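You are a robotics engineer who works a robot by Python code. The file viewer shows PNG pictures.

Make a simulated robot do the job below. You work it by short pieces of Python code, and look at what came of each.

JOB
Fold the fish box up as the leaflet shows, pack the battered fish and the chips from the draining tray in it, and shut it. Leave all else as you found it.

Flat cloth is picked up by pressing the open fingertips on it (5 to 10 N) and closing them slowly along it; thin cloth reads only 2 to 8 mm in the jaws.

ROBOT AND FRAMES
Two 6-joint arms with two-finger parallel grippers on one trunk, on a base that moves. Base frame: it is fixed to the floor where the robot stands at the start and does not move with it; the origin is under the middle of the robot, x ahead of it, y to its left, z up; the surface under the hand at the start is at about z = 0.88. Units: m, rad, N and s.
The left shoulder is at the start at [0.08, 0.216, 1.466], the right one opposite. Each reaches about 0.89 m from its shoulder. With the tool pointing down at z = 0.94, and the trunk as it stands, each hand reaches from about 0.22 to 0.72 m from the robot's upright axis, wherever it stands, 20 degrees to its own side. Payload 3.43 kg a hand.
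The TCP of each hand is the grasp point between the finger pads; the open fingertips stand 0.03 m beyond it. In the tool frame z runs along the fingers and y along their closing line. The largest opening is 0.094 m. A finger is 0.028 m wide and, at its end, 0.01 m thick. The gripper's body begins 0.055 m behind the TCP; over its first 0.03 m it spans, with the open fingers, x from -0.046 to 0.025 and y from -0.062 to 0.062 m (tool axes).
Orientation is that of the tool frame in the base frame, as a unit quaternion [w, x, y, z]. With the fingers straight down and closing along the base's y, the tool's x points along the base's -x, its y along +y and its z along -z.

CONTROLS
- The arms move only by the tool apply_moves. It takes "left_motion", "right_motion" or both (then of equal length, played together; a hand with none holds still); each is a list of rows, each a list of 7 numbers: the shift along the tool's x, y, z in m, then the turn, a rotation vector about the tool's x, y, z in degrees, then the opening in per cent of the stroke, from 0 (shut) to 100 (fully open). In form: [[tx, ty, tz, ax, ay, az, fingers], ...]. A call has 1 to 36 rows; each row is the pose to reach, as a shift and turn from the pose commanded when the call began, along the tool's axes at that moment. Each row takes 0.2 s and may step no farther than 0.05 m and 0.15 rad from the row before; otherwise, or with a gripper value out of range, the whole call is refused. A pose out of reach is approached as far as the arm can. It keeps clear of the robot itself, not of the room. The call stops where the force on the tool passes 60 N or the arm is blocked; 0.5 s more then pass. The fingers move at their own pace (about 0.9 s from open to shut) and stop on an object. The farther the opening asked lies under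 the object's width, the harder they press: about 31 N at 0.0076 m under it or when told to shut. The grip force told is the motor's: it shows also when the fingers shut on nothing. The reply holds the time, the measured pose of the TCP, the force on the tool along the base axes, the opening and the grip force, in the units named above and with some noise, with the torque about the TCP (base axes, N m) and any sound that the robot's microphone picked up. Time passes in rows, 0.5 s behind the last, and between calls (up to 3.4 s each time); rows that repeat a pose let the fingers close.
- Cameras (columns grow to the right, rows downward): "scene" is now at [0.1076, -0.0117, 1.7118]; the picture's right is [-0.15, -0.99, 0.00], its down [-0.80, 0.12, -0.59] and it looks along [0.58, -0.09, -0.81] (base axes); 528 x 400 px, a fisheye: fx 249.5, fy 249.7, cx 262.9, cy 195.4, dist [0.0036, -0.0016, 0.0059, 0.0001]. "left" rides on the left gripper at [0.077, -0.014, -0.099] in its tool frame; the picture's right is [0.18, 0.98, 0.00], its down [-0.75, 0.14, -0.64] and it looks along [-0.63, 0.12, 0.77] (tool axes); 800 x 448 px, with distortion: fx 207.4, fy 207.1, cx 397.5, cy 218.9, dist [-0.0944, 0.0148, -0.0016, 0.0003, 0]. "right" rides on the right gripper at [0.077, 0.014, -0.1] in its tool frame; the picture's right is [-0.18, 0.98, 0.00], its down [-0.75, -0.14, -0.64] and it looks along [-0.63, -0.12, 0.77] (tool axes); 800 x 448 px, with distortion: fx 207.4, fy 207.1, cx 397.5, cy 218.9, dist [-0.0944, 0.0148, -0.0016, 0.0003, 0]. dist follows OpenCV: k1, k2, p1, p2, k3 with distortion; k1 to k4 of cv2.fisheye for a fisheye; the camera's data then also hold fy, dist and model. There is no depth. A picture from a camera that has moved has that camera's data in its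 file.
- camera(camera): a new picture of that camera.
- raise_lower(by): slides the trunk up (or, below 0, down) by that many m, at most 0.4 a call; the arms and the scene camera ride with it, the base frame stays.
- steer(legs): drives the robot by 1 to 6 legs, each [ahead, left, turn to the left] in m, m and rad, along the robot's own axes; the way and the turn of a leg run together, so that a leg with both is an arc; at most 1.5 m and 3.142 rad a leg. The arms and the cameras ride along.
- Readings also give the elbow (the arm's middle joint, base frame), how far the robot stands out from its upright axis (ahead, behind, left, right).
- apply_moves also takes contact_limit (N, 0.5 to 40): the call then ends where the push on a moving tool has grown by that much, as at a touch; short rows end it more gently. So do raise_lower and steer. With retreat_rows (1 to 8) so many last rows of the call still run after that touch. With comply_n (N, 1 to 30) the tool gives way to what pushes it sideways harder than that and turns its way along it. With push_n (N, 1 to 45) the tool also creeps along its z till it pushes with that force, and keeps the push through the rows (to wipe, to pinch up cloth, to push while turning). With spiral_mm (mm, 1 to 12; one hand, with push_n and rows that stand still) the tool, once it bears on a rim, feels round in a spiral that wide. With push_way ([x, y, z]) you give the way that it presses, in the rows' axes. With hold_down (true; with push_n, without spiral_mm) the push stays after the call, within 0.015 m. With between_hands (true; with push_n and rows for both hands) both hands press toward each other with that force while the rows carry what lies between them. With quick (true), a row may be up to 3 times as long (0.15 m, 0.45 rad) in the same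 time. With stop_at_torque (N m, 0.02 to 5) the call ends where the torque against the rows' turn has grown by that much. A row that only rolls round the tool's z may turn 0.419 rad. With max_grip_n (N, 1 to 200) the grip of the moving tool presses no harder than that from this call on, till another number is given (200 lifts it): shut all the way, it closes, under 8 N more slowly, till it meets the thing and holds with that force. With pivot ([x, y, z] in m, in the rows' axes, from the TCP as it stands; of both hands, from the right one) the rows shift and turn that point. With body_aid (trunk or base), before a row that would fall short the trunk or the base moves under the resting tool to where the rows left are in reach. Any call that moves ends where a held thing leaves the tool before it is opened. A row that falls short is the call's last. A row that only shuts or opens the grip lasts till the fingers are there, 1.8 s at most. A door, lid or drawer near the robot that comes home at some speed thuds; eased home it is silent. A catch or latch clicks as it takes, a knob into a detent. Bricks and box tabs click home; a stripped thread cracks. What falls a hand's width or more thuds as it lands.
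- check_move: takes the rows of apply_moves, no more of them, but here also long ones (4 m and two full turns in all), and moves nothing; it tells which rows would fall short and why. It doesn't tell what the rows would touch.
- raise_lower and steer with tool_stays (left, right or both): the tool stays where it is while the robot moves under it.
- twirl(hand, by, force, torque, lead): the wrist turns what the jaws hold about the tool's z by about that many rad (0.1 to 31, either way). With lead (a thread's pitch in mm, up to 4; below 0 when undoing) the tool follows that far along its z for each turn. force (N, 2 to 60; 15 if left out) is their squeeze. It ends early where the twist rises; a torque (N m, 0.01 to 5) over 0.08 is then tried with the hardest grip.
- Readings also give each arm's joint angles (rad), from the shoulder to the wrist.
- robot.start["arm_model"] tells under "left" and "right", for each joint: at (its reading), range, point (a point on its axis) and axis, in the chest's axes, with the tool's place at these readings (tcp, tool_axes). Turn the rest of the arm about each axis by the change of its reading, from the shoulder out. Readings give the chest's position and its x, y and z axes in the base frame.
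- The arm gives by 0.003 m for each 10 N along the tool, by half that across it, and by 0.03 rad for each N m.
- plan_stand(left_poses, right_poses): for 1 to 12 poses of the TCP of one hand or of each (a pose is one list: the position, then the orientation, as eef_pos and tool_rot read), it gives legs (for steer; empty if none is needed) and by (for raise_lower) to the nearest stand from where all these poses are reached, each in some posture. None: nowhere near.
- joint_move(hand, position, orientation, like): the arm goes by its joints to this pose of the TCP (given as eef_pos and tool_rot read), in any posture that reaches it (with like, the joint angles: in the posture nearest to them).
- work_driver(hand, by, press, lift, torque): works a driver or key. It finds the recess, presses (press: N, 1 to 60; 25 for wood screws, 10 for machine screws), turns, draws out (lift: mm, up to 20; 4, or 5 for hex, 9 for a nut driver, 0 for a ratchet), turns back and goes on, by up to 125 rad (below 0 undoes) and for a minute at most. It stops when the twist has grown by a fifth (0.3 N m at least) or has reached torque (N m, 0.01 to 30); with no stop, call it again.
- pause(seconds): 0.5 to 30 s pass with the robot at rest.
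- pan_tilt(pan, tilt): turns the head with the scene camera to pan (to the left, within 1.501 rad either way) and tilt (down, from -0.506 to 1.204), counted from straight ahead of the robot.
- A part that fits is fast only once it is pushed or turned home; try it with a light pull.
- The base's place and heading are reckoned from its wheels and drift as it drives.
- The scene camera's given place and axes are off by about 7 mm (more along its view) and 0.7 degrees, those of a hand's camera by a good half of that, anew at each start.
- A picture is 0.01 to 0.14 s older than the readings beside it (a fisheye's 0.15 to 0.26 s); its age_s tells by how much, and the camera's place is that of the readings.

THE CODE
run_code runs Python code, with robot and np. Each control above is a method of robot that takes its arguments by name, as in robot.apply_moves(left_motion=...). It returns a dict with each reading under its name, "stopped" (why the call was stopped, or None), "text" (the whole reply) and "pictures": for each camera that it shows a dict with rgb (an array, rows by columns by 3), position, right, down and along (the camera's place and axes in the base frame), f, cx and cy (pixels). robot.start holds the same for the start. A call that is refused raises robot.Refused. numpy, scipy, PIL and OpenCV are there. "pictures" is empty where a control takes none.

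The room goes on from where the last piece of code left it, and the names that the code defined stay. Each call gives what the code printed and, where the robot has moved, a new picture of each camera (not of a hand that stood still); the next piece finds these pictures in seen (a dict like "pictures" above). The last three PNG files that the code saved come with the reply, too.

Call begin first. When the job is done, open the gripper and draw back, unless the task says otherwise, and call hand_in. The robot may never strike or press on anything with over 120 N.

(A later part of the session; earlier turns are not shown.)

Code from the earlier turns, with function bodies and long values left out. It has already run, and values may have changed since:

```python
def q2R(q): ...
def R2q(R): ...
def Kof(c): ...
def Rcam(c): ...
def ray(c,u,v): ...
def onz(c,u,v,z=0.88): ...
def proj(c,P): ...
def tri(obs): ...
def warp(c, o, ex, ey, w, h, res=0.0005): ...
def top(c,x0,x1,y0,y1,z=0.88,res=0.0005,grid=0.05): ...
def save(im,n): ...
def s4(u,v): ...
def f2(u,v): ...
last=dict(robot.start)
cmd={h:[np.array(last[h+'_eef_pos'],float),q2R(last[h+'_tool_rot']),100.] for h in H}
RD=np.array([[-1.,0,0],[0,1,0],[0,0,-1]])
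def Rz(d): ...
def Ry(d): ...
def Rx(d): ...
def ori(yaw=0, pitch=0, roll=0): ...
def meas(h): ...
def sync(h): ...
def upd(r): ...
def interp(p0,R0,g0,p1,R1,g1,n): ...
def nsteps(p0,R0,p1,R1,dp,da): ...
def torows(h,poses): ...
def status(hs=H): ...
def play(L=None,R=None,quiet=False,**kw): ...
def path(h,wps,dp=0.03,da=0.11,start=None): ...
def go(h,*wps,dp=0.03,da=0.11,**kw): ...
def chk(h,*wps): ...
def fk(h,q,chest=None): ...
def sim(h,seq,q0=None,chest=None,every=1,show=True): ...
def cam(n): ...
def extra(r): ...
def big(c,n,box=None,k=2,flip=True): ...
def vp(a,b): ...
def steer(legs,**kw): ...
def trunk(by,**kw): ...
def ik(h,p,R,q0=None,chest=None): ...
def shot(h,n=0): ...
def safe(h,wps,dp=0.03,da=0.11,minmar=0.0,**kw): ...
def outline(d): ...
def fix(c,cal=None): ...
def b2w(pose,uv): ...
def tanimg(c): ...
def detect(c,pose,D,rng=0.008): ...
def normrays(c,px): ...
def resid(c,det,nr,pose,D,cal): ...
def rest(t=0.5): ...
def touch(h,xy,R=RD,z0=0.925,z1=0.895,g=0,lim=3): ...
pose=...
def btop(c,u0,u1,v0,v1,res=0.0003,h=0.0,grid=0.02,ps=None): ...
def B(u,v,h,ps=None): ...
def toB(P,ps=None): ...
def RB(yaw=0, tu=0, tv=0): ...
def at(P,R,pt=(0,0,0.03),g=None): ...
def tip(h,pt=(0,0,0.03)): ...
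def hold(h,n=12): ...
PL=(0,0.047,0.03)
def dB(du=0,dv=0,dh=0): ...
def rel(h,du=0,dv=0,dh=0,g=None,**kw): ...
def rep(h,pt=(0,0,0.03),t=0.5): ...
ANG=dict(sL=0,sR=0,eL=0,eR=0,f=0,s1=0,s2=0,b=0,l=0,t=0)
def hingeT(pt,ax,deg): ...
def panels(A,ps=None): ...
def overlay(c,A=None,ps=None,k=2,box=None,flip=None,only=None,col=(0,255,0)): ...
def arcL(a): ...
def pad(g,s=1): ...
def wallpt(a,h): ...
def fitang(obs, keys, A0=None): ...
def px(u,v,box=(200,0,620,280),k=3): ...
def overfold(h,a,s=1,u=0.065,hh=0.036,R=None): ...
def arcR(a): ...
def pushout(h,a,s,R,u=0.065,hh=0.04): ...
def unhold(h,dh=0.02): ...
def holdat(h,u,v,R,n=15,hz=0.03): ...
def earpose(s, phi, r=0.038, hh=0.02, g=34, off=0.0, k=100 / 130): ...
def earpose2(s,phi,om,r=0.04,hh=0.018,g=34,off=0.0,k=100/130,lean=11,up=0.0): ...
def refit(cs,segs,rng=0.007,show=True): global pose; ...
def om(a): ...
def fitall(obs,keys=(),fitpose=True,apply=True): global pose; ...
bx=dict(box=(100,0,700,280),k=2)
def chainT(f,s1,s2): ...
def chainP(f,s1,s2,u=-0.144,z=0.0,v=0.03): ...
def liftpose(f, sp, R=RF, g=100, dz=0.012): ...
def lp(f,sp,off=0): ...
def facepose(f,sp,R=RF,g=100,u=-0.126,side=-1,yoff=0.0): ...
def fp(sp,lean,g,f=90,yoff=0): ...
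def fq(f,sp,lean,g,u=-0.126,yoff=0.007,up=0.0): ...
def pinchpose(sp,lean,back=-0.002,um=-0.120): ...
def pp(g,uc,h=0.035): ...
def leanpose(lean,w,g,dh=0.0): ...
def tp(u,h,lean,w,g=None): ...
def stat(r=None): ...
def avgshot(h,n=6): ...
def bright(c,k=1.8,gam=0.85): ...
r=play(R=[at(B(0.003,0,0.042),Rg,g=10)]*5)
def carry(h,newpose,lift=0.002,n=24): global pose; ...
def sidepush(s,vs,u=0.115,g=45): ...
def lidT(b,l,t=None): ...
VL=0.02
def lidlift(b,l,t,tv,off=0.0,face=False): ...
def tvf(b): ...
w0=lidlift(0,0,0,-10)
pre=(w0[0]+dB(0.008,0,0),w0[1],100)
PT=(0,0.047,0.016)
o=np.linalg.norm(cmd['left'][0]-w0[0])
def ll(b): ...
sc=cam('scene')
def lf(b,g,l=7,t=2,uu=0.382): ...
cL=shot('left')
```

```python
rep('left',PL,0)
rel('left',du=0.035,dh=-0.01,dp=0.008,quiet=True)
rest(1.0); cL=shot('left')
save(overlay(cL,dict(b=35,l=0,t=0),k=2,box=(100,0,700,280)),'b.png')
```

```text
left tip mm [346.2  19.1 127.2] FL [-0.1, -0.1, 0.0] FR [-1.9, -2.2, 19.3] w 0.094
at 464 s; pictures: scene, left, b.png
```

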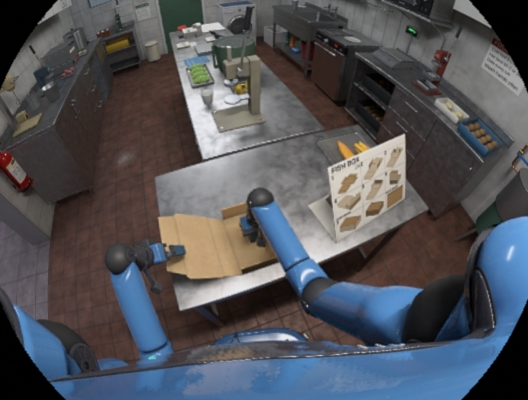

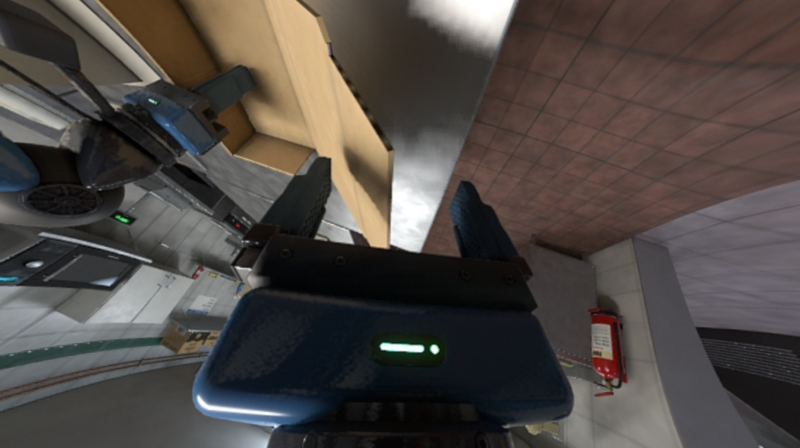

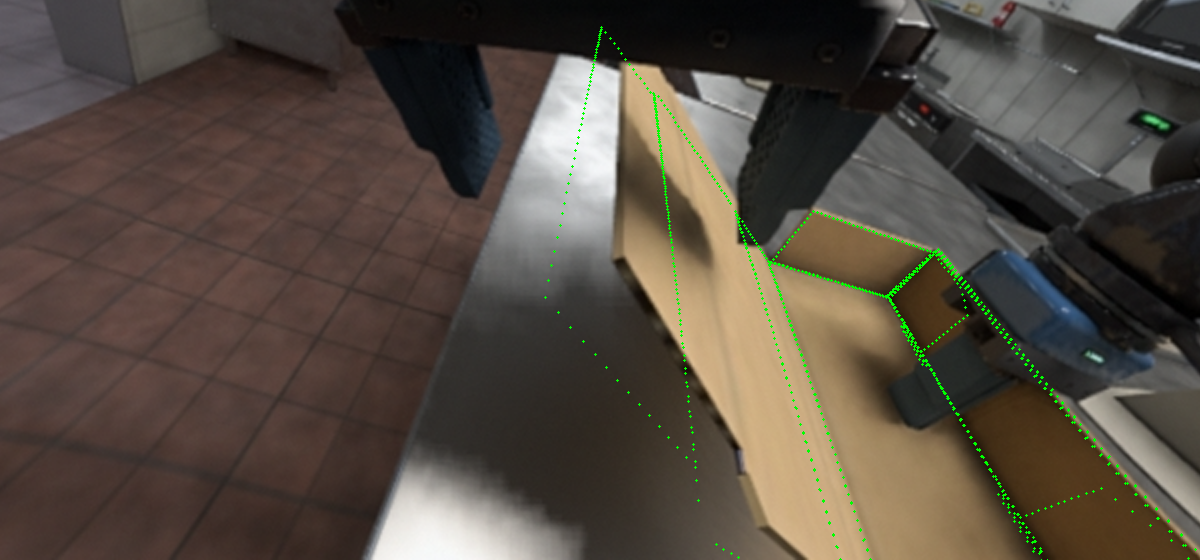

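```python
ANG.update(b=40,l=0,t=0)
fitall([(cL,'t',2,*px(624,258,**bx)),(cL,'t',3,*px(741,447,**bx)),(cL,'l',5,*px(768,526,**bx))],['b','l','t'],fitpose=False)
sc=cam('scene'); sc['hand']='scene'
save(overlay(cL,k=2,box=(100,0,700,280)),'b.png'); save(overlay(sc,k=6,box=(140,180,300,300)),'a.png')
```

```text
pose [0.559 0.053] yaw 102.4 {'b': 38.9, 'l': -0.3, 't': 1.9} res [-1.2 -3.8 -1.8 -4.4 -0.1 -5.1]
at 464 s; pictures: b.png, a.png
```

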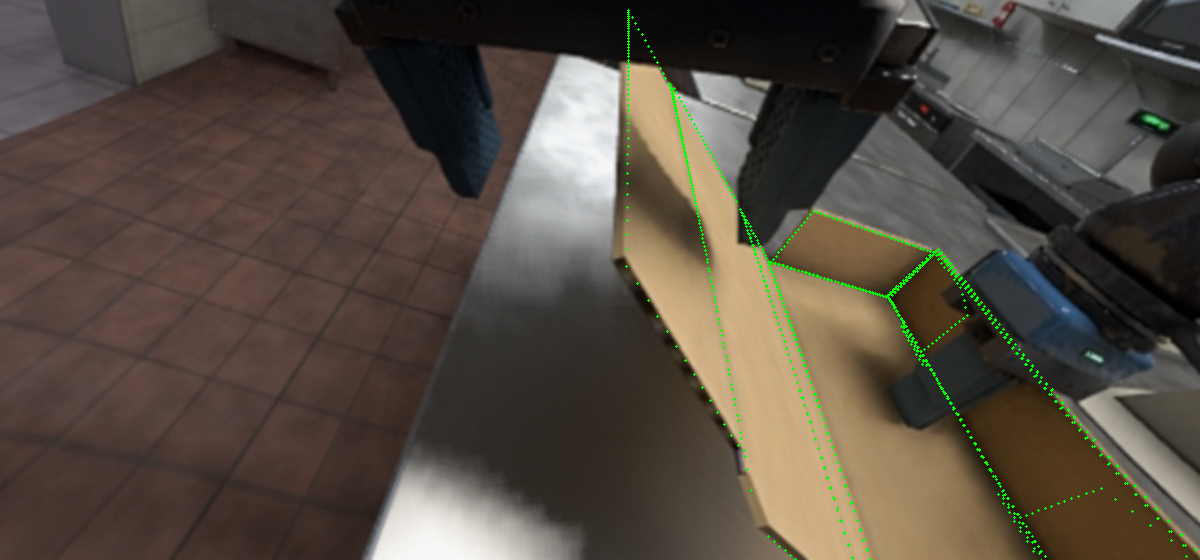

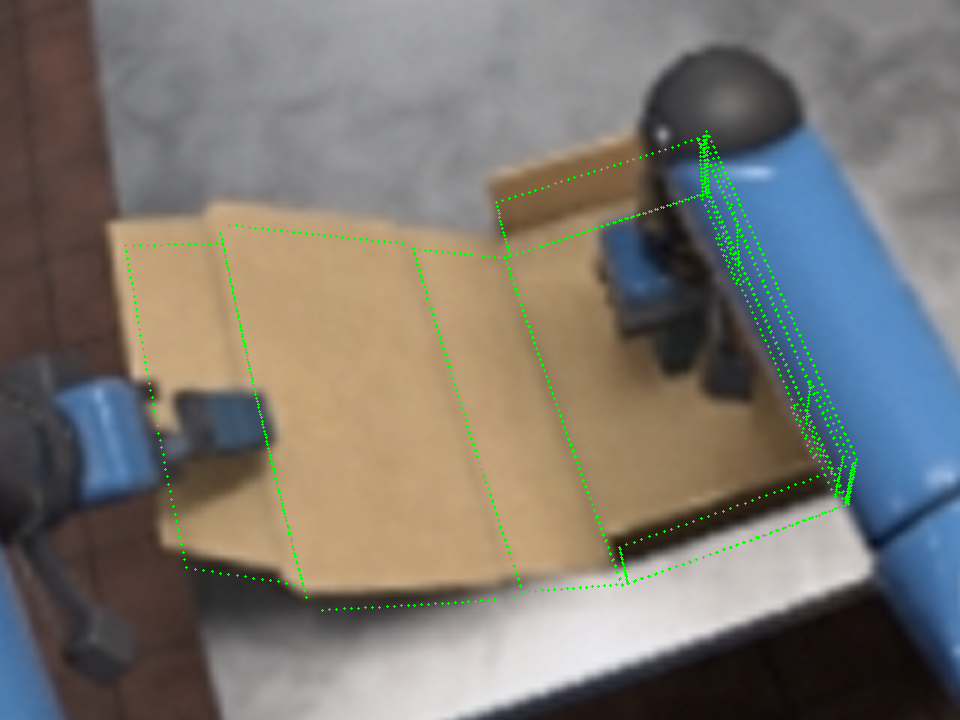

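```python
def ll2(b,off=0.003): return lidlift(b,4,1,tvf(b),off)
def pushtest(wait):
    safe('left',[ll2(38,-0.012),ll2(40,0.002),ll2(46),ll2(52,0.004)]+[lf(58,90,5,1),lf(64,70,6,2),lf(70,50),lf(76,32),lf(83,30),lf(90,30)],dp=0.015,quiet=True)
    ms=[]
    for t in wait: rest(t); ms.append(last['left_mean force'])
    print(ms)
    safe('left',[lf(84,30,6,1),lf(78,40,5,1),lf(72,60,4,1),lf(66,80,3,0),ll2(58,0.002),ll2(52,0.001),ll2(47,-0.002),ll2(44,-0.012),ll2(42,-0.022)],dp=0.01,quiet=True)
    rest(1.0); print('free',last['left_mean force']); return shot('left')
cA=pushtest([1.0]); cB=pushtest([2,2,6,20,2])
save(overlay(cA,dict(b=45),k=2,box=(100,0,700,280)),'a.png');save(overlay(cB,dict(b=45),k=2,box=(100,0,700,280)),'b.png')
```

```text
[[0.1, 0.17, 0.07]]
free [0.01, -0.03, -0.11]
[[-0.16, 0.28, -0.02], [-0.18, 0.23, 0.1], [0.0, 0.15, 0.08], [0.03, 0.26, 0.06], [0.04, 0.36, -0.13]]
free [0.0, -0.19, -0.03]
at 519 s; pictures: scene, left, a.png, b.png
```

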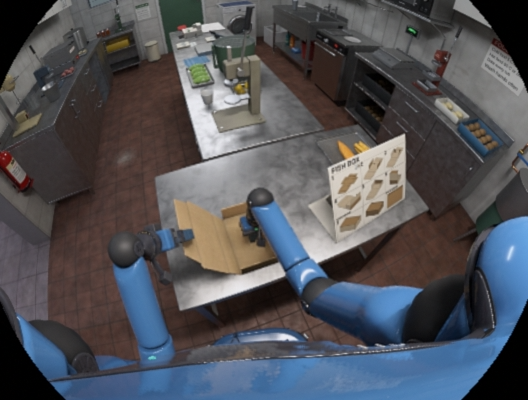

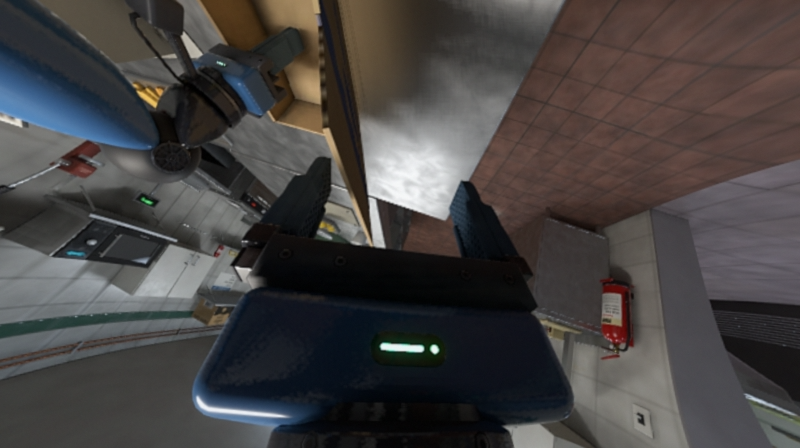

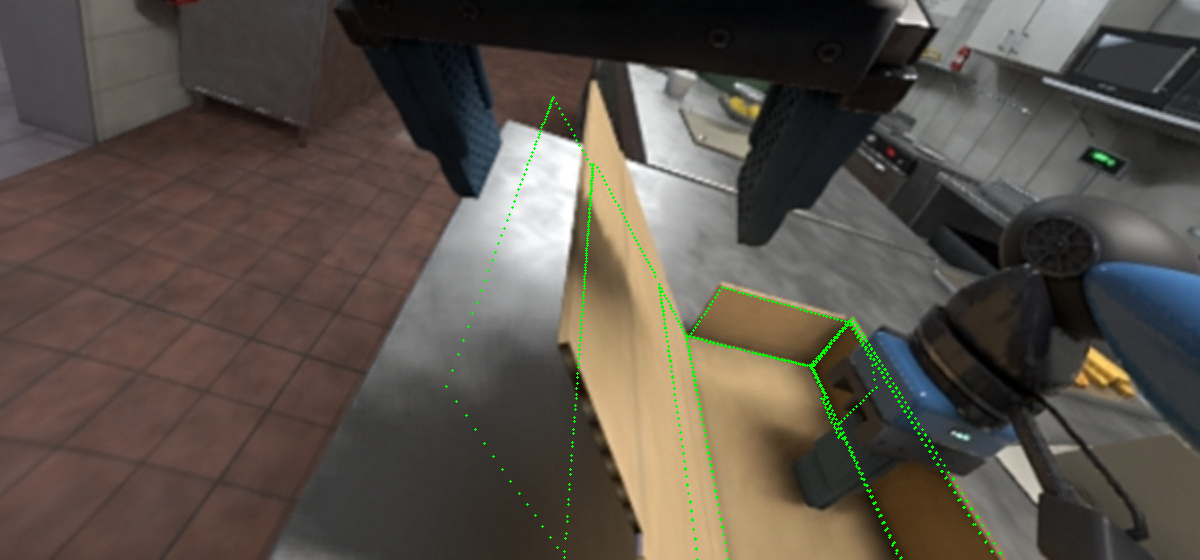

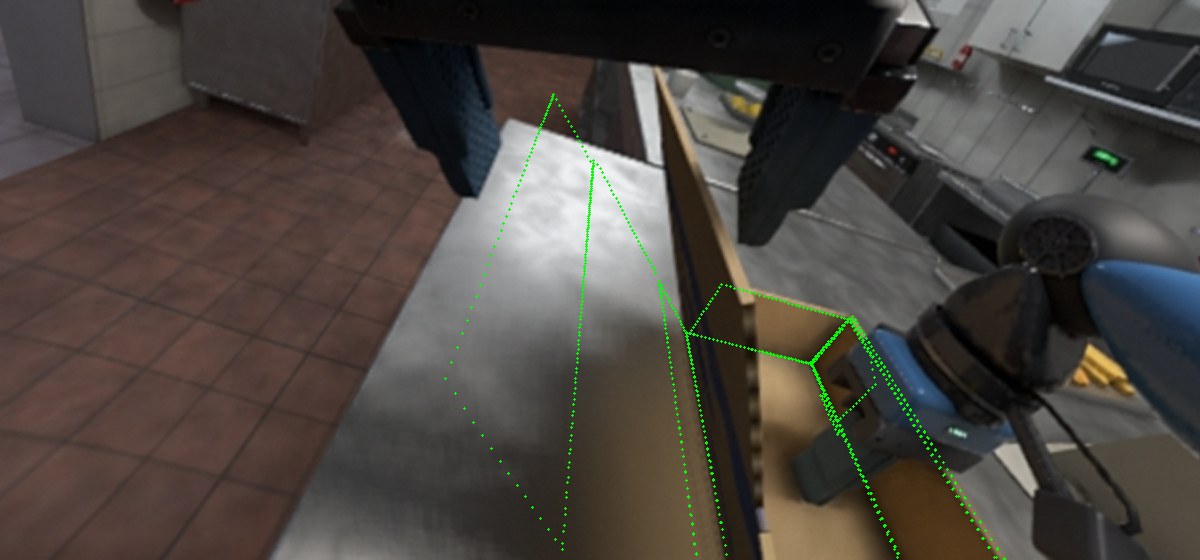

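```python
ANG.update(b=50,l=0,t=0)
fitall([(cA,'t',2,*px(571,343,**bx)),(cA,'t',3,*px(641,529,**bx)),(cA,'t',1,*px(596,81,**bx))],['b'],fitpose=False)
fitall([(cB,'t',2,*px(755,303,**bx)),(cB,'t',3,*px(763,506,**bx)),(cB,'t',1,*px(661,68,**bx))],['b'],fitpose=False)
rest(30); cC=shot('left')
save(overlay(cC,k=2,box=(100,0,700,280)),'a.png')
safe('left',[ll2(48,-0.012),ll2(54,0.002),lf(60,90,5,1),lf(64,70,6,2),lf(70,50),lf(76,32),lf(83,30),lf(90,30)],dp=0.015,quiet=True)
for i in range(4): rest(30); print(last['left_mean force'])
safe('left',[lf(84,30,4,1),lf(78,50,3,1),lf(72,80,2,1),lf(66,100,0,0),ll2(58,-0.002),ll2(54,-0.008)],dp=0.01,quiet=True)
rest(1.0); cD=shot('left')
save(overlay(cD,dict(b=70),k=2,box=(100,0,700,280)),'b.png')
```

```text
pose [0.559 0.053] yaw 102.4 {'b': 51.6} res [ 0.9 -7.7 -4.9 -7.5  0.1 -0.1]
pose [0.559 0.053] yaw 102.4 {'b': 60.1} res [-1.4 -8.6 -1.3 -8.1  1.9  1.9]
[-0.03, 0.23, 0.11]
[0.02, 0.26, 0.16]
[0.0, 0.2, 0.1]
[0.0, 0.21, 0.08]
at 678 s; pictures: scene, left, a.png, b.png
```

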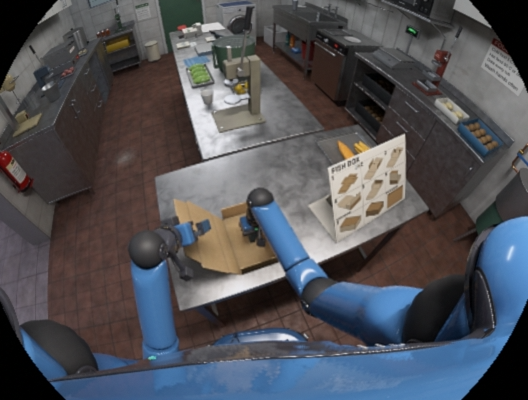

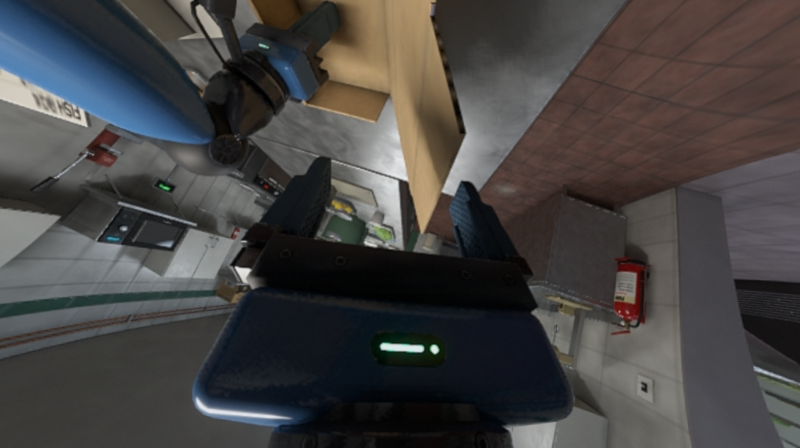

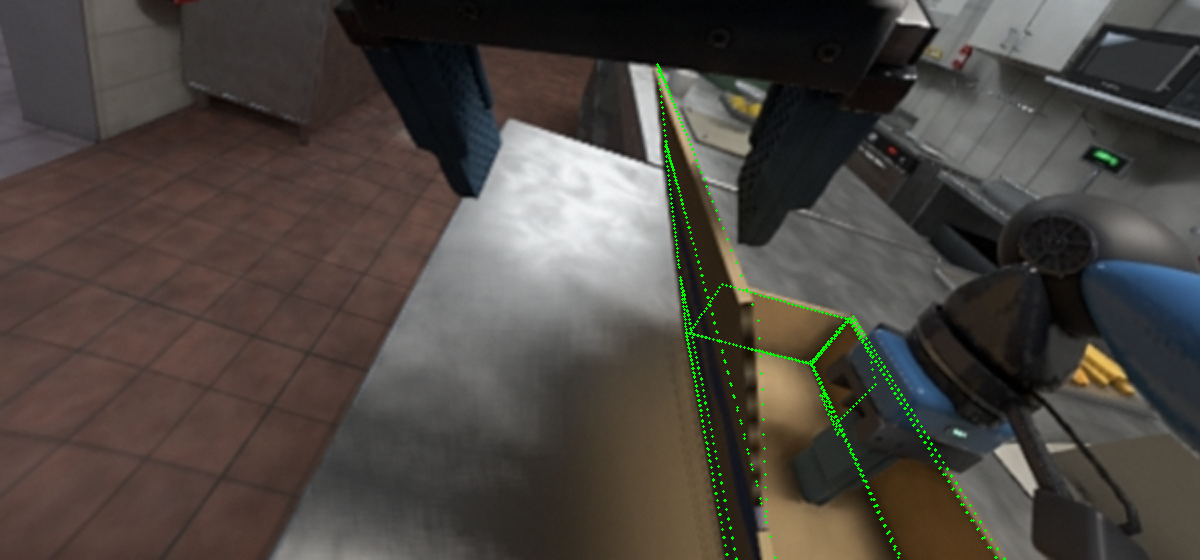

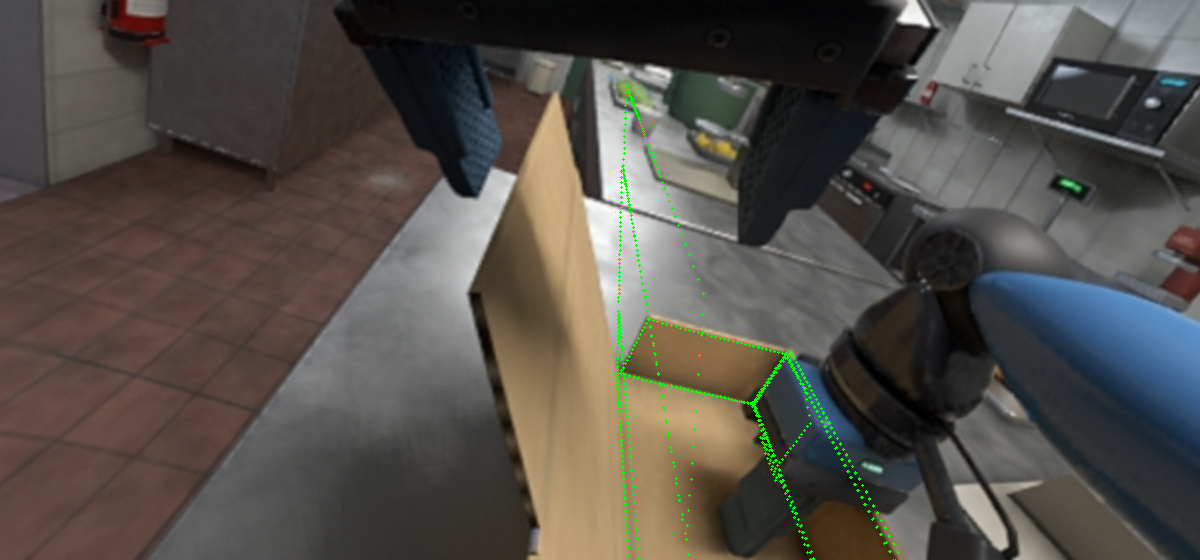

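```python
fitall([(cD,'t',2,*px(483,292,**bx)),(cD,'t',3,*px(538,520,**bx)),(cD,'t',1,*px(558,94,**bx))],['b'],fitpose=False)
p,R,g=cmd['left']
safe('left',[(p+dB(0.01,0.01,0.045),R,100),(p+dB(0.08,0.03,0.045),R,100)],quiet=True)
unhold('right',0.02)
safe('right',[at(B(0.05,0.02,0.092),RB(-90,6,0),g=0),at(B(0.003,0.035,0.09),RB(-90,4,-3),g=50)],quiet=True); rest()
cR=shot('right')
safe('right',[at(B(0.003,0.035,0.042),RB(-90,0,0),g=50)],dp=0.015,quiet=True)
r=play(R=[at(B(0.003,0.035,0.042),RB(-90,0,0),g=9)]*5); print(extra(r))
carry('right',[0.66,0.12,pose[2],0.882],n=10)
```

```text
pose [0.559 0.053] yaw 102.4 {'b': 60.8} res [  0.4  -8.4  -3.1 -14.7  -0.6   1.6]
Traceback (most recent call last):
  File "code80", line 4, in <module>
    safe('left',[(p+dB(0.01,0.01,0.045),R,100),(p+dB(0.08,0.03,0.045),R,100)],quiet=True)
    ~~~~^^^^^^^^^^^^^^^^^^^^^^^^^^^^^^^^^^^^^^^^^^^^^^^^^^^^^^^^^^^^^^^^^^^^^^^^^^^^^^^^^
  File "code14", line 10, in safe
    if e>0.002 or m.min()<minmar: raise Exception('unreachable %s row %d p %s e %.3f mar %s'%(h,i,p,e,np.round(m,2)))
                                  ^^^^^^^^^^^^^^^^^^^^^^^^^^^^^^^^^^^^^^^^^^^^^^^^^^^^^^^^^^^^^^^^^^^^^^^^^^^^^^^^^^^
Exception: unreachable left row 1 p [0.4568 0.2958 1.1775] e 0.000 mar [ 1.71  1.04  9.   -0.05  2.78  0.2   2.68]
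at 678 s; pictures: none, as the robot has not moved
```

```python
safe('left',[(p+dB(0.005,-0.05,0.04),R,100),(p+dB(0.09,-0.06,0.04),R,100)],quiet=True)
unhold('right',0.02)
safe('right',[at(B(0.05,0.02,0.092),RB(-90,6,0),g=0),at(B(0.003,0.035,0.09),RB(-90,4,-3),g=50)],quiet=True); rest()
cR=shot('right'); save(overlay(cR,k=2,box=(100,0,700,280)),'a.png')
safe('right',[at(B(0.003,0.035,0.042),RB(-90,0,0),g=50)],dp=0.015,quiet=True)
r=play(R=[at(B(0.003,0.035,0.042),RB(-90,0,0),g=9)]*5); print(extra(r))
```

```text
right p [0.524  0.0468 0.9535] err mm [-0.2 -1.6  1.5] deg 0.2 F [0.0, -0.9, -0.5] w 0.0123 gf 14.6
at 686 s; pictures: scene, right, left, a.png
```

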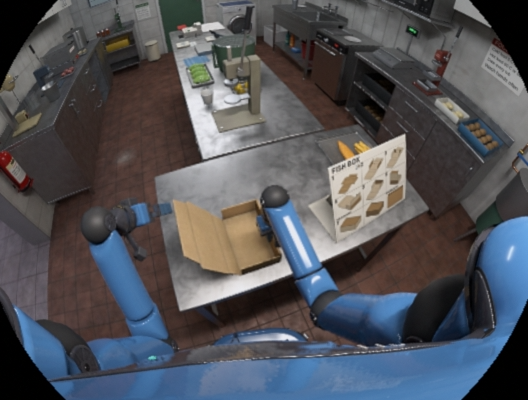

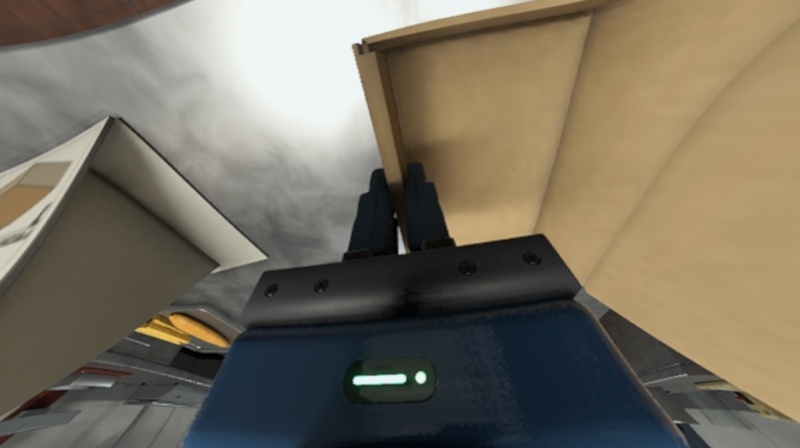

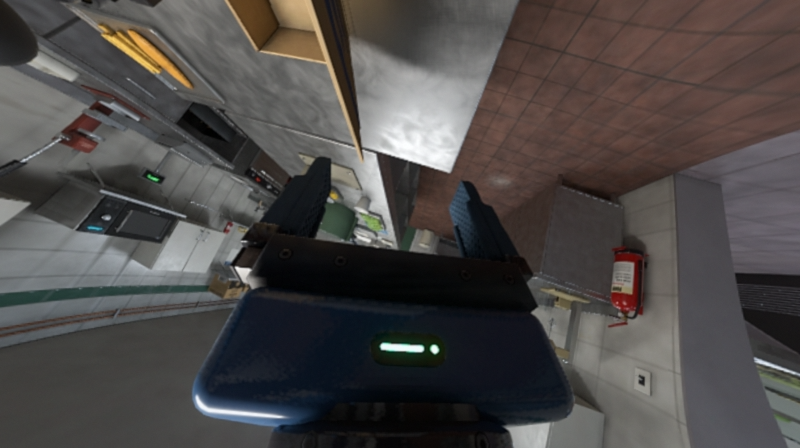

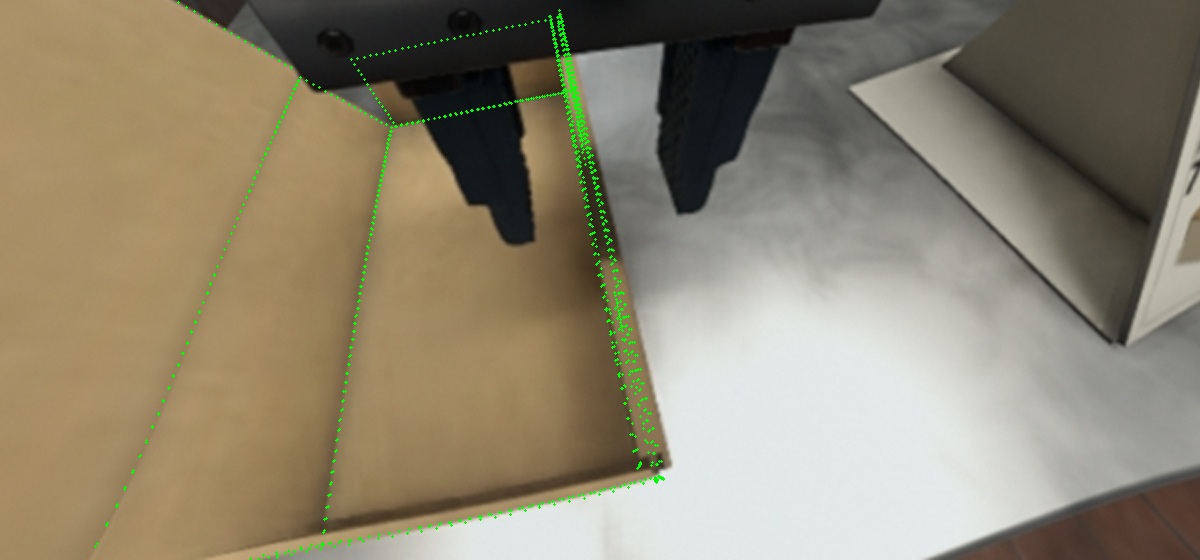

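```python
pose[:2]+=dB(0,-0.0025)[:2]
def RS(th,pitch=90): return Rz(np.degrees(pose[2]))@Ry(-(th-90))@Rx(-pitch)@Rz(-90)@RD
safe('left',[([0.47,0.46,1.12],ori(0,65),100)],quiet=True)
carry('right',[0.665,0.12,pose[2],0.882],n=10)
def sidegrip(b,l=0,t=None,uu=0.32,v=0.105,g=40,pitch=90):
    T=lidT(b,l,t); P=(T@[uu,v,0.0005,1])[:3]
    return (B(*P),RS(b+l+(t or 0),pitch),g)
wp=[sidegrip(60,v=0.175),sidegrip(60)]+[sidegrip(b) for b in (75,90,106)]+[sidegrip(80),sidegrip(80,v=0.17),sidegrip(80,0,0,0.375,0.17),sidegrip(80,0,0,0.375,0.09)]+[sidegrip(80,0,t,0.375,0.09) for t in (30,60,90,120)]
q=None
for w in wp:
    q,e,m=ik('left',w[0],w[1],q); print(np.round(w[0],3),np.round(q,2),'%.3f %.2f'%(e,m.min()))
print(robot.check_move(left_motion=torows('left',path('left',wp,1,1)))['text'])
```

```text
right rows 10 worst margin,row,joint (0.204, 0, 5) err 0.0000 jump 0.08 q end [-0.34  0.54  0.    1.08  0.   -1.62  0.13]
  right p [0.6281 0.1141 0.9556] err mm [ 0.4 -0.8  3.6] deg 0.3 F [-1.1, 0.1, 5.7] w 0.0098 gf 6.3
[0.444 0.308 1.036] [-0.69 -0.51  0.    1.89  1.42  0.92 -0.81] 0.000 0.64
[0.513 0.323 1.036] [-0.42 -0.38  0.    1.81  1.39  0.65 -0.82] 0.000 0.76
[0.522 0.281 1.054] [-0.57 -0.31  0.    1.82  1.51  0.79 -1.22] 0.000 0.74
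[0.532 0.236 1.06 ] [-0.69 -0.22  0.    1.77  1.55  0.91 -1.54] 0.000 0.80
[0.543 0.188 1.054] [-0.79 -0.11  0.    1.64  1.55  1.   -1.81] 0.000 0.92
[0.525 0.266 1.058] [-0.61 -0.28  0.    1.81  1.53  0.83 -1.34] 0.000 0.76
[0.462 0.252 1.058] [-0.84 -0.39  0.    1.89  1.53  1.06 -1.31] 0.000 0.68
[0.46  0.262 1.112] [-0.82 -0.43  0.    2.08  1.62  1.04 -1.49] 0.000 0.48
[0.538 0.279 1.112] [-0.54 -0.29  0.    1.98  1.7   0.77 -1.58] 0.000 0.58
[0.541 0.262 1.111] [-0.59 -0.25  0.    1.95  1.69  0.82 -2.1 ] 0.000 0.61
[0.545 0.248 1.101] [-0.62 -0.22  0.    1.9   1.66  0.85 -2.58] 0.000 0.42
[0.546 0.241 1.086] [-0.64 -0.21  0.    1.83  1.62  0.86 -3.04] 0.000 -0.04
[0.546 0.242 1.069] [-0.64 -0.2   0.    1.78  1.58  0.86 -3.5 ] 0.000 -0.50
left hand would fall short: row 1, 2 (row 1: the arm would meet the robot's body; short by 0.168 m and 0.785 rad; another posture of the arm reaches the last pose; with body_aid the robot looks for a place from which the rows are in reach)
at 691 s; pictures: scene, right, left
```

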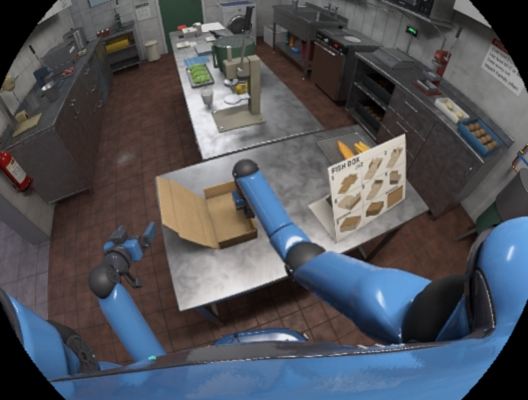

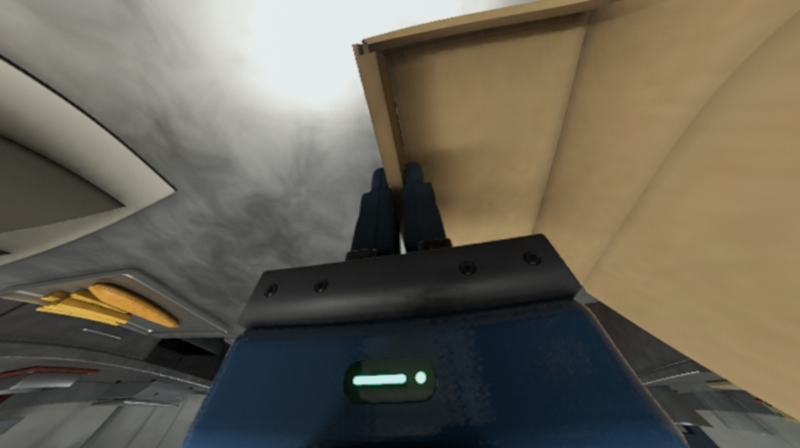

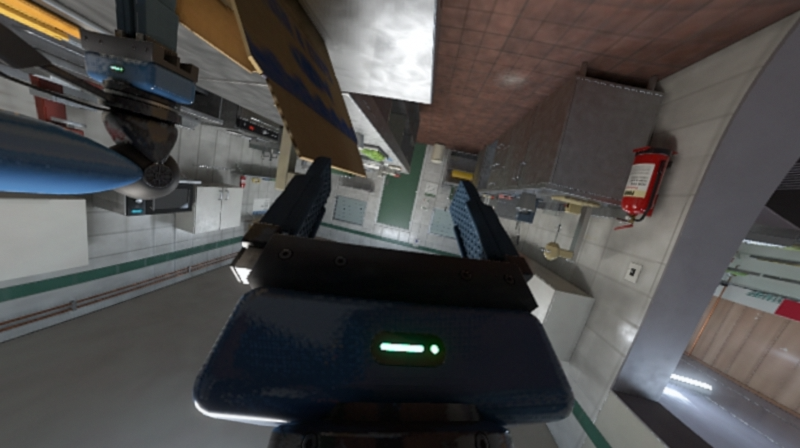

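```python
rel('right',dh=0.002,quiet=True)
print(last['left_joint angles'])
wp=[([0.53,0.43,1.16],ori(5,62),60),sidegrip(60,0,0,0.455,0.085,pitch=72),sidegrip(60,0,0,0.435,0.085,pitch=90)]
wp2=[sidegrip(60,0,0,0.375,0.085)]+[sidegrip(60,0,t,0.375,0.085) for t in (30,60,90,116)]
s=path('left',wp+wp2,0.03,0.11); q=None
for i,w in enumerate(s):
    q,e,m=ik('left',w[0],w[1],q)
    if i%2==0: print(i,np.round(w[0],3),np.round(q,2),'%.3f %.2f'%(e,m.min()))
print(robot.check_move(left_motion=torows('left',path('left',wp+wp2,0.06,0.2)))['text'])
```

```text
[0.443, -0.363, 0.0, 2.433, 0.447, -1.14, -0.4]
0 [0.496 0.44  1.14 ] [ 0.36 -0.33  0.    2.44  0.34 -1.12 -0.3 ] 0.000 0.13
2 [0.53 0.43 1.16] [ 0.21 -0.24  0.    2.41  0.12 -1.1  -0.11] 0.000 0.15
4 [0.526 0.418 1.158] [ 0.19 -0.3   0.    2.41  0.14 -0.97  0.06] 0.000 0.16
6 [0.522 0.406 1.155] [ 0.15 -0.35  0.    2.39  0.12 -0.82  0.26] 0.000 0.17
8 [0.518 0.394 1.153] [ 0.09 -0.4   0.    2.37  0.05 -0.67  0.5 ] 0.000 0.19
10 [0.519 0.387 1.141] [-0.06 -0.44  0.    2.24 -0.62 -0.39  1.13] 0.000 0.32
12 [0.523 0.369 1.11 ] [-0.2  -0.42  0.    2.07 -1.39 -0.42  1.9 ] 0.000 0.49
14 [0.527 0.351 1.085] [-0.28 -0.39  0.    1.98 -1.55 -0.49  1.96] 0.000 0.59
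16 [0.528 0.345 1.087] [-0.3  -0.39  0.    1.98 -1.53 -0.52  1.74] 0.000 0.59
18 [0.53  0.339 1.089] [-0.33 -0.38  0.    1.98 -1.52 -0.55  1.51] 0.000 0.59
20 [0.531 0.332 1.087] [-0.35 -0.37  0.    1.97 -1.53 -0.57  1.31] 0.000 0.60
22 [0.533 0.326 1.085] [-0.38 -0.36  0.    1.95 -1.53 -0.6   1.1 ] 0.000 0.61
24 [0.534 0.32  1.082] [-0.4  -0.35  0.    1.94 -1.54 -0.62  0.91] 0.000 0.63
26 [0.535 0.315 1.078] [-0.42 -0.34  0.    1.91 -1.56 -0.64  0.72] 0.000 0.65
28 [0.536 0.31  1.073] [-0.43 -0.33  0.    1.89 -1.58 -0.65  0.53] 0.000 0.67
30 [0.536 0.308 1.067] [-0.44 -0.32  0.    1.87 -1.6  -0.66  0.38] 0.000 0.69
32 [0.537 0.306 1.062] [-0.45 -0.32  0.    1.85 -1.62 -0.67  0.22] 0.000 0.72
every row is in reach
at 691 s; pictures: scene
```

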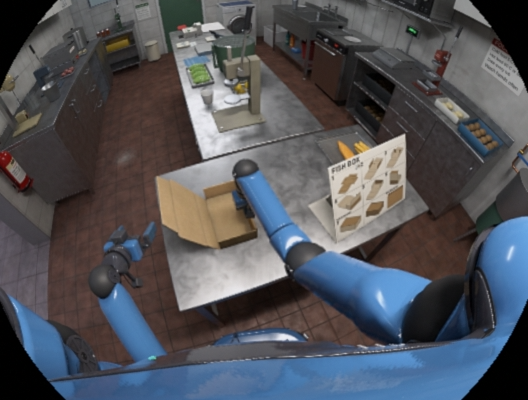

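```python
safe('left',wp[:2],da=0.08); cL=shot('left',0.5); cR=shot('right')
save(overlay(cL,k=3,box=(240,0,560,260)),'a.png');save(overlay(cR,k=2,box=(200,0,800,300)),'b.png')
```

```text
left p [0.5196 0.3955 1.1528] err mm [ 2.   2.  -0.1] deg 0.2 F [0.1, -0.8, -0.8] w 0.0376 gf 0.1
at 694 s; pictures: scene, left, a.png, b.png
```

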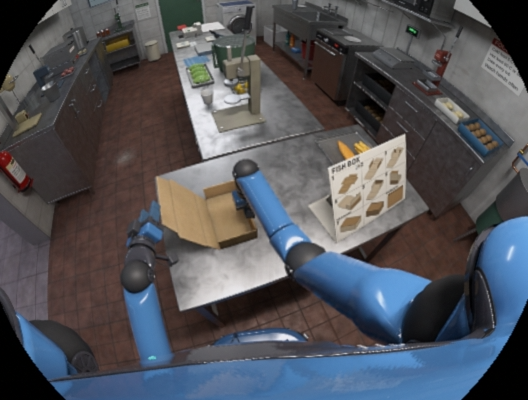

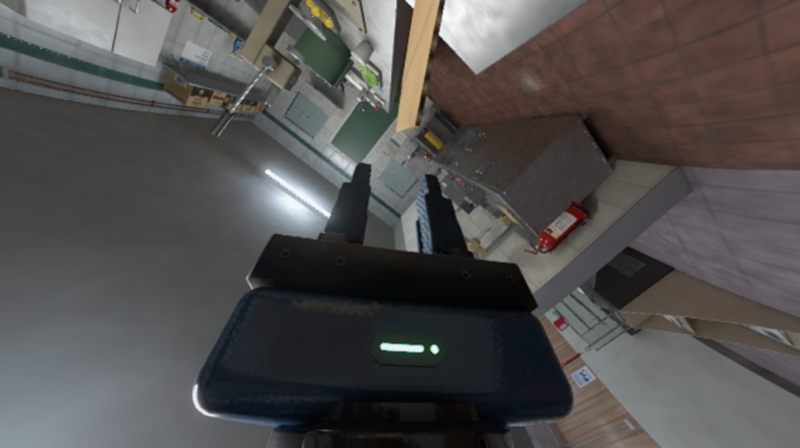

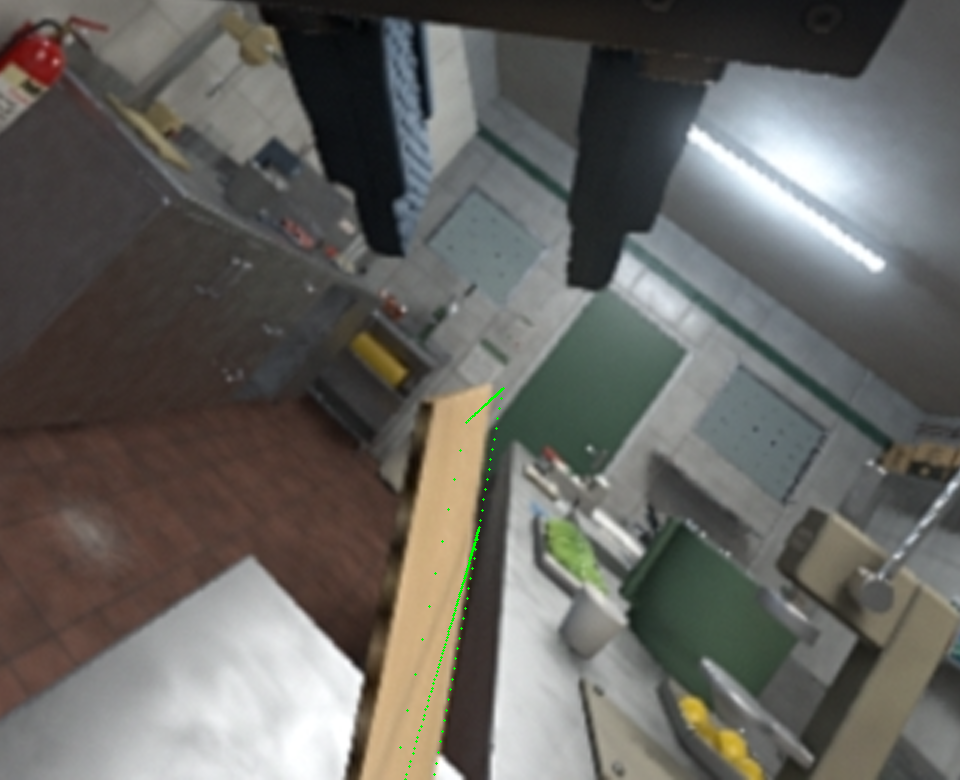

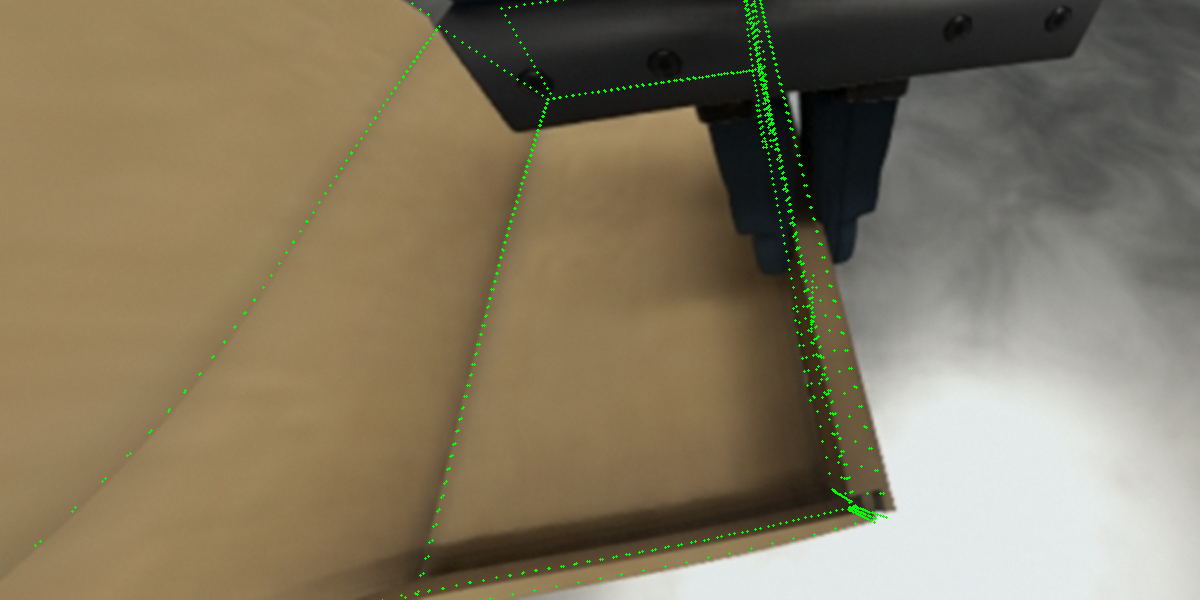

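```python
b0=59.5
safe('left',[sidegrip(b0,0,0,0.435,0.085),sidegrip(b0,0,0,0.376,0.085)],da=0.07,dp=0.015,quiet=True); rep('left',(0,0,0))
c1=shot('left'); save(overlay(c1,dict(b=b0),k=3,box=(240,0,560,260)),'a.png')
r=play(L=[sidegrip(b0,0,0,0.376,0.085,g=8)]*2+[sidegrip(b0,0,0,0.376,0.085,g=0)]*3,quiet=True); rep('left',(0,0,0)); print(extra(r))
for seg in ((6,12,18,24,30),(36,42,48,54,60),(66,72,78,84,90),(96,102,108,114)):
    r=safe('left',[sidegrip(b0-2,4,t-2,0.376,0.085,g=0) for t in seg],quiet=True); rep('left',(0,0,0),0); print('   T',last['left_ft_torque'],extra(r))
    if np.linalg.norm(last['left_force'])>10: break
c2=shot('left'); c3=shot('right')
save(overlay(c2,dict(b=b0-2,l=4,t=112),k=2,box=(100,0,700,280)),'b.png')
```

```text
left tip mm [262.8  83.2 203.4] FL [0.6, 0.3, 0.5] FR [-0.8, 0.0, 1.3] w 0.0376
left tip mm [262.8  83.1 203.3] FL [0.0, -0.9, 0.4] FR [-0.1, 1.5, 0.2] w 0.0065

left tip mm [243.3  82.9 210.6] FL [-0.3, 0.7, 2.7] FR [0.5, 1.0, 0.3] w 0.0065
   T [-0.19, -0.16, -0.03] 
left tip mm [225.3  83.1 206.8] FL [-2.7, 0.5, 4.1] FR [0.4, 0.4, 0.5] w 0.0065
   T [-0.1, 0.01, -0.13] 
left tip mm [212.8  83.  193.8] FL [0.1, 1.5, 3.8] FR [0.1, -0.5, 0.6] w 0.0065
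   T [-0.08, -0.03, -0.04] 
left tip mm [208.2  83.4 181.4] FL [1.0, 0.6, 2.6] FR [0.5, -1.5, 1.9] w 0.0065
   T [-0.07, -0.04, -0.08]
at 704 s; pictures: scene, left, a.png, b.png
```

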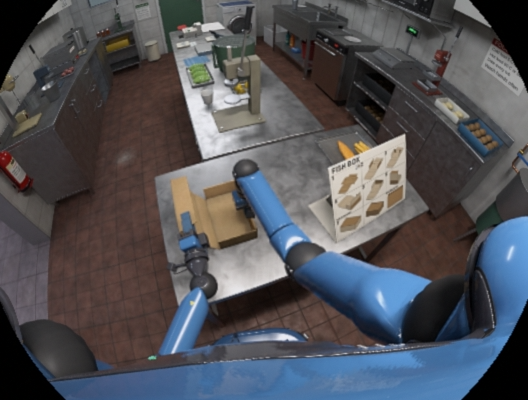

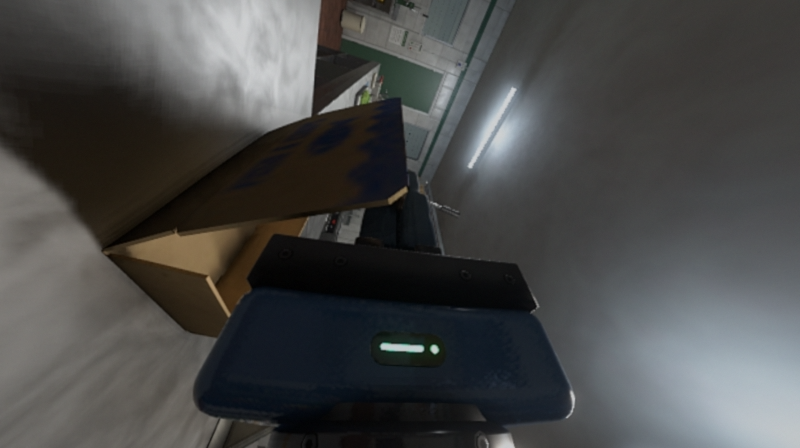

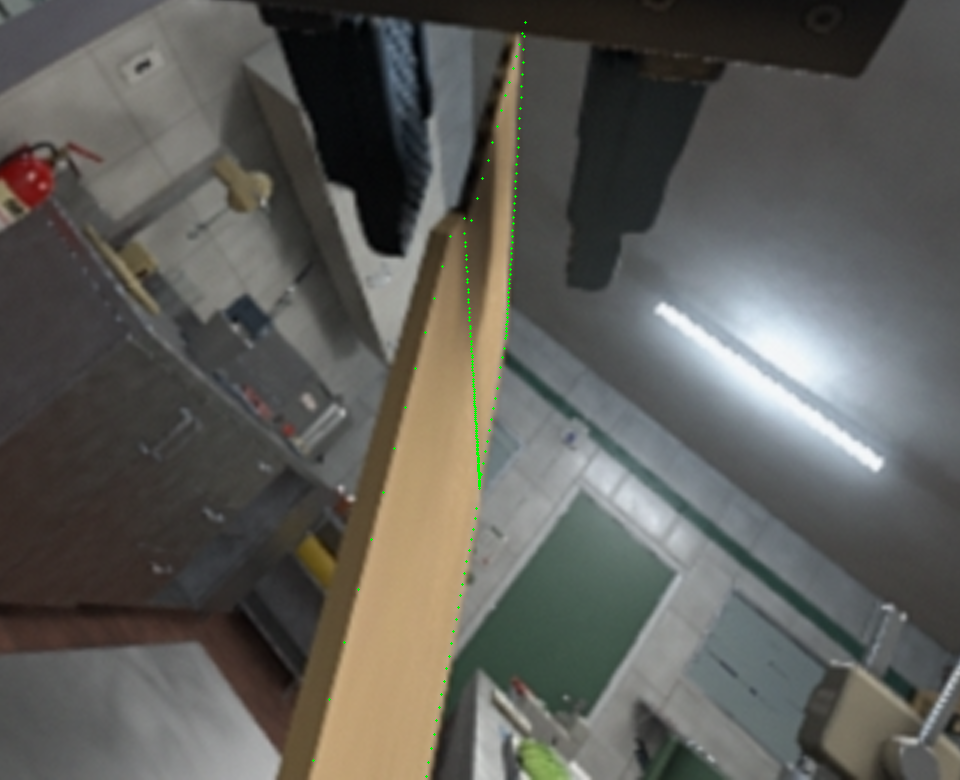

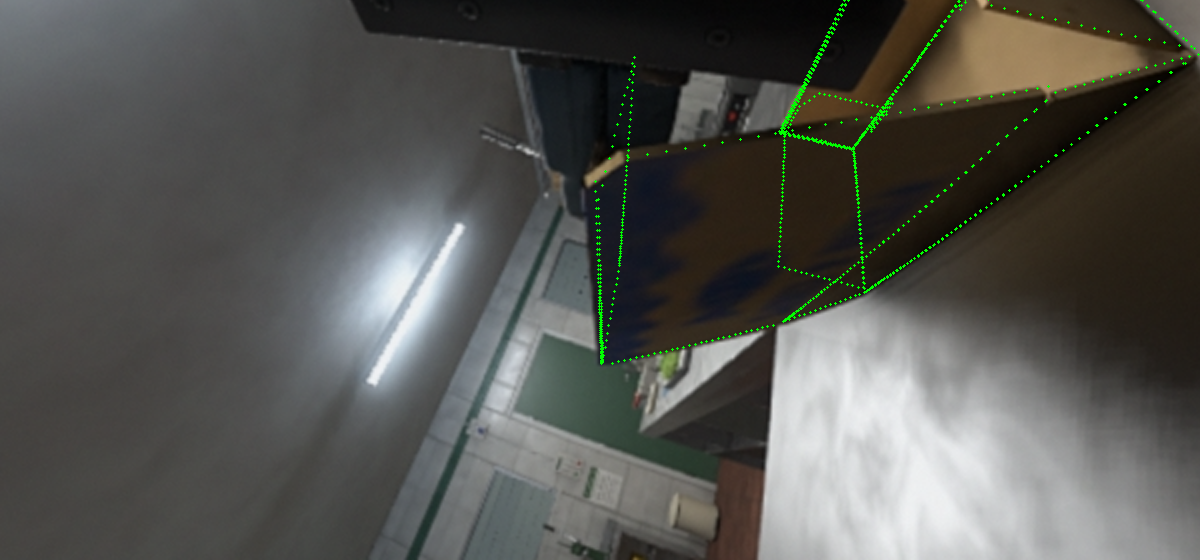

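```python
rest(30)
safe('left',[sidegrip(b0-2,4,t-2,0.376,0.085,g=0) for t in (108,102,96)],quiet=True)
play(L=[sidegrip(b0-2,4,94,0.376,0.085,g=45)]*4,quiet=True)
wp=[sidegrip(b0-2,4,94,0.376,0.16,g=45)]
print(robot.check_move(left_motion=torows('left',path('left',wp)))['text'])
safe('left',wp,dp=0.015)
c2=shot('left',1.0); c3=shot('right')
save(overlay(c2,dict(b=b0,l=0,t=92),k=2,box=(100,0,700,280)),'b.png')
```

```text
every row is in reach
  left p [0.4651 0.2917 1.0705] err mm [ 1.7  0.5 -0.2] deg 0.3 F [0.3, 0.1, 0.0] w 0.0424 gf 0.0
at 739 s; pictures: scene, left, b.png
```

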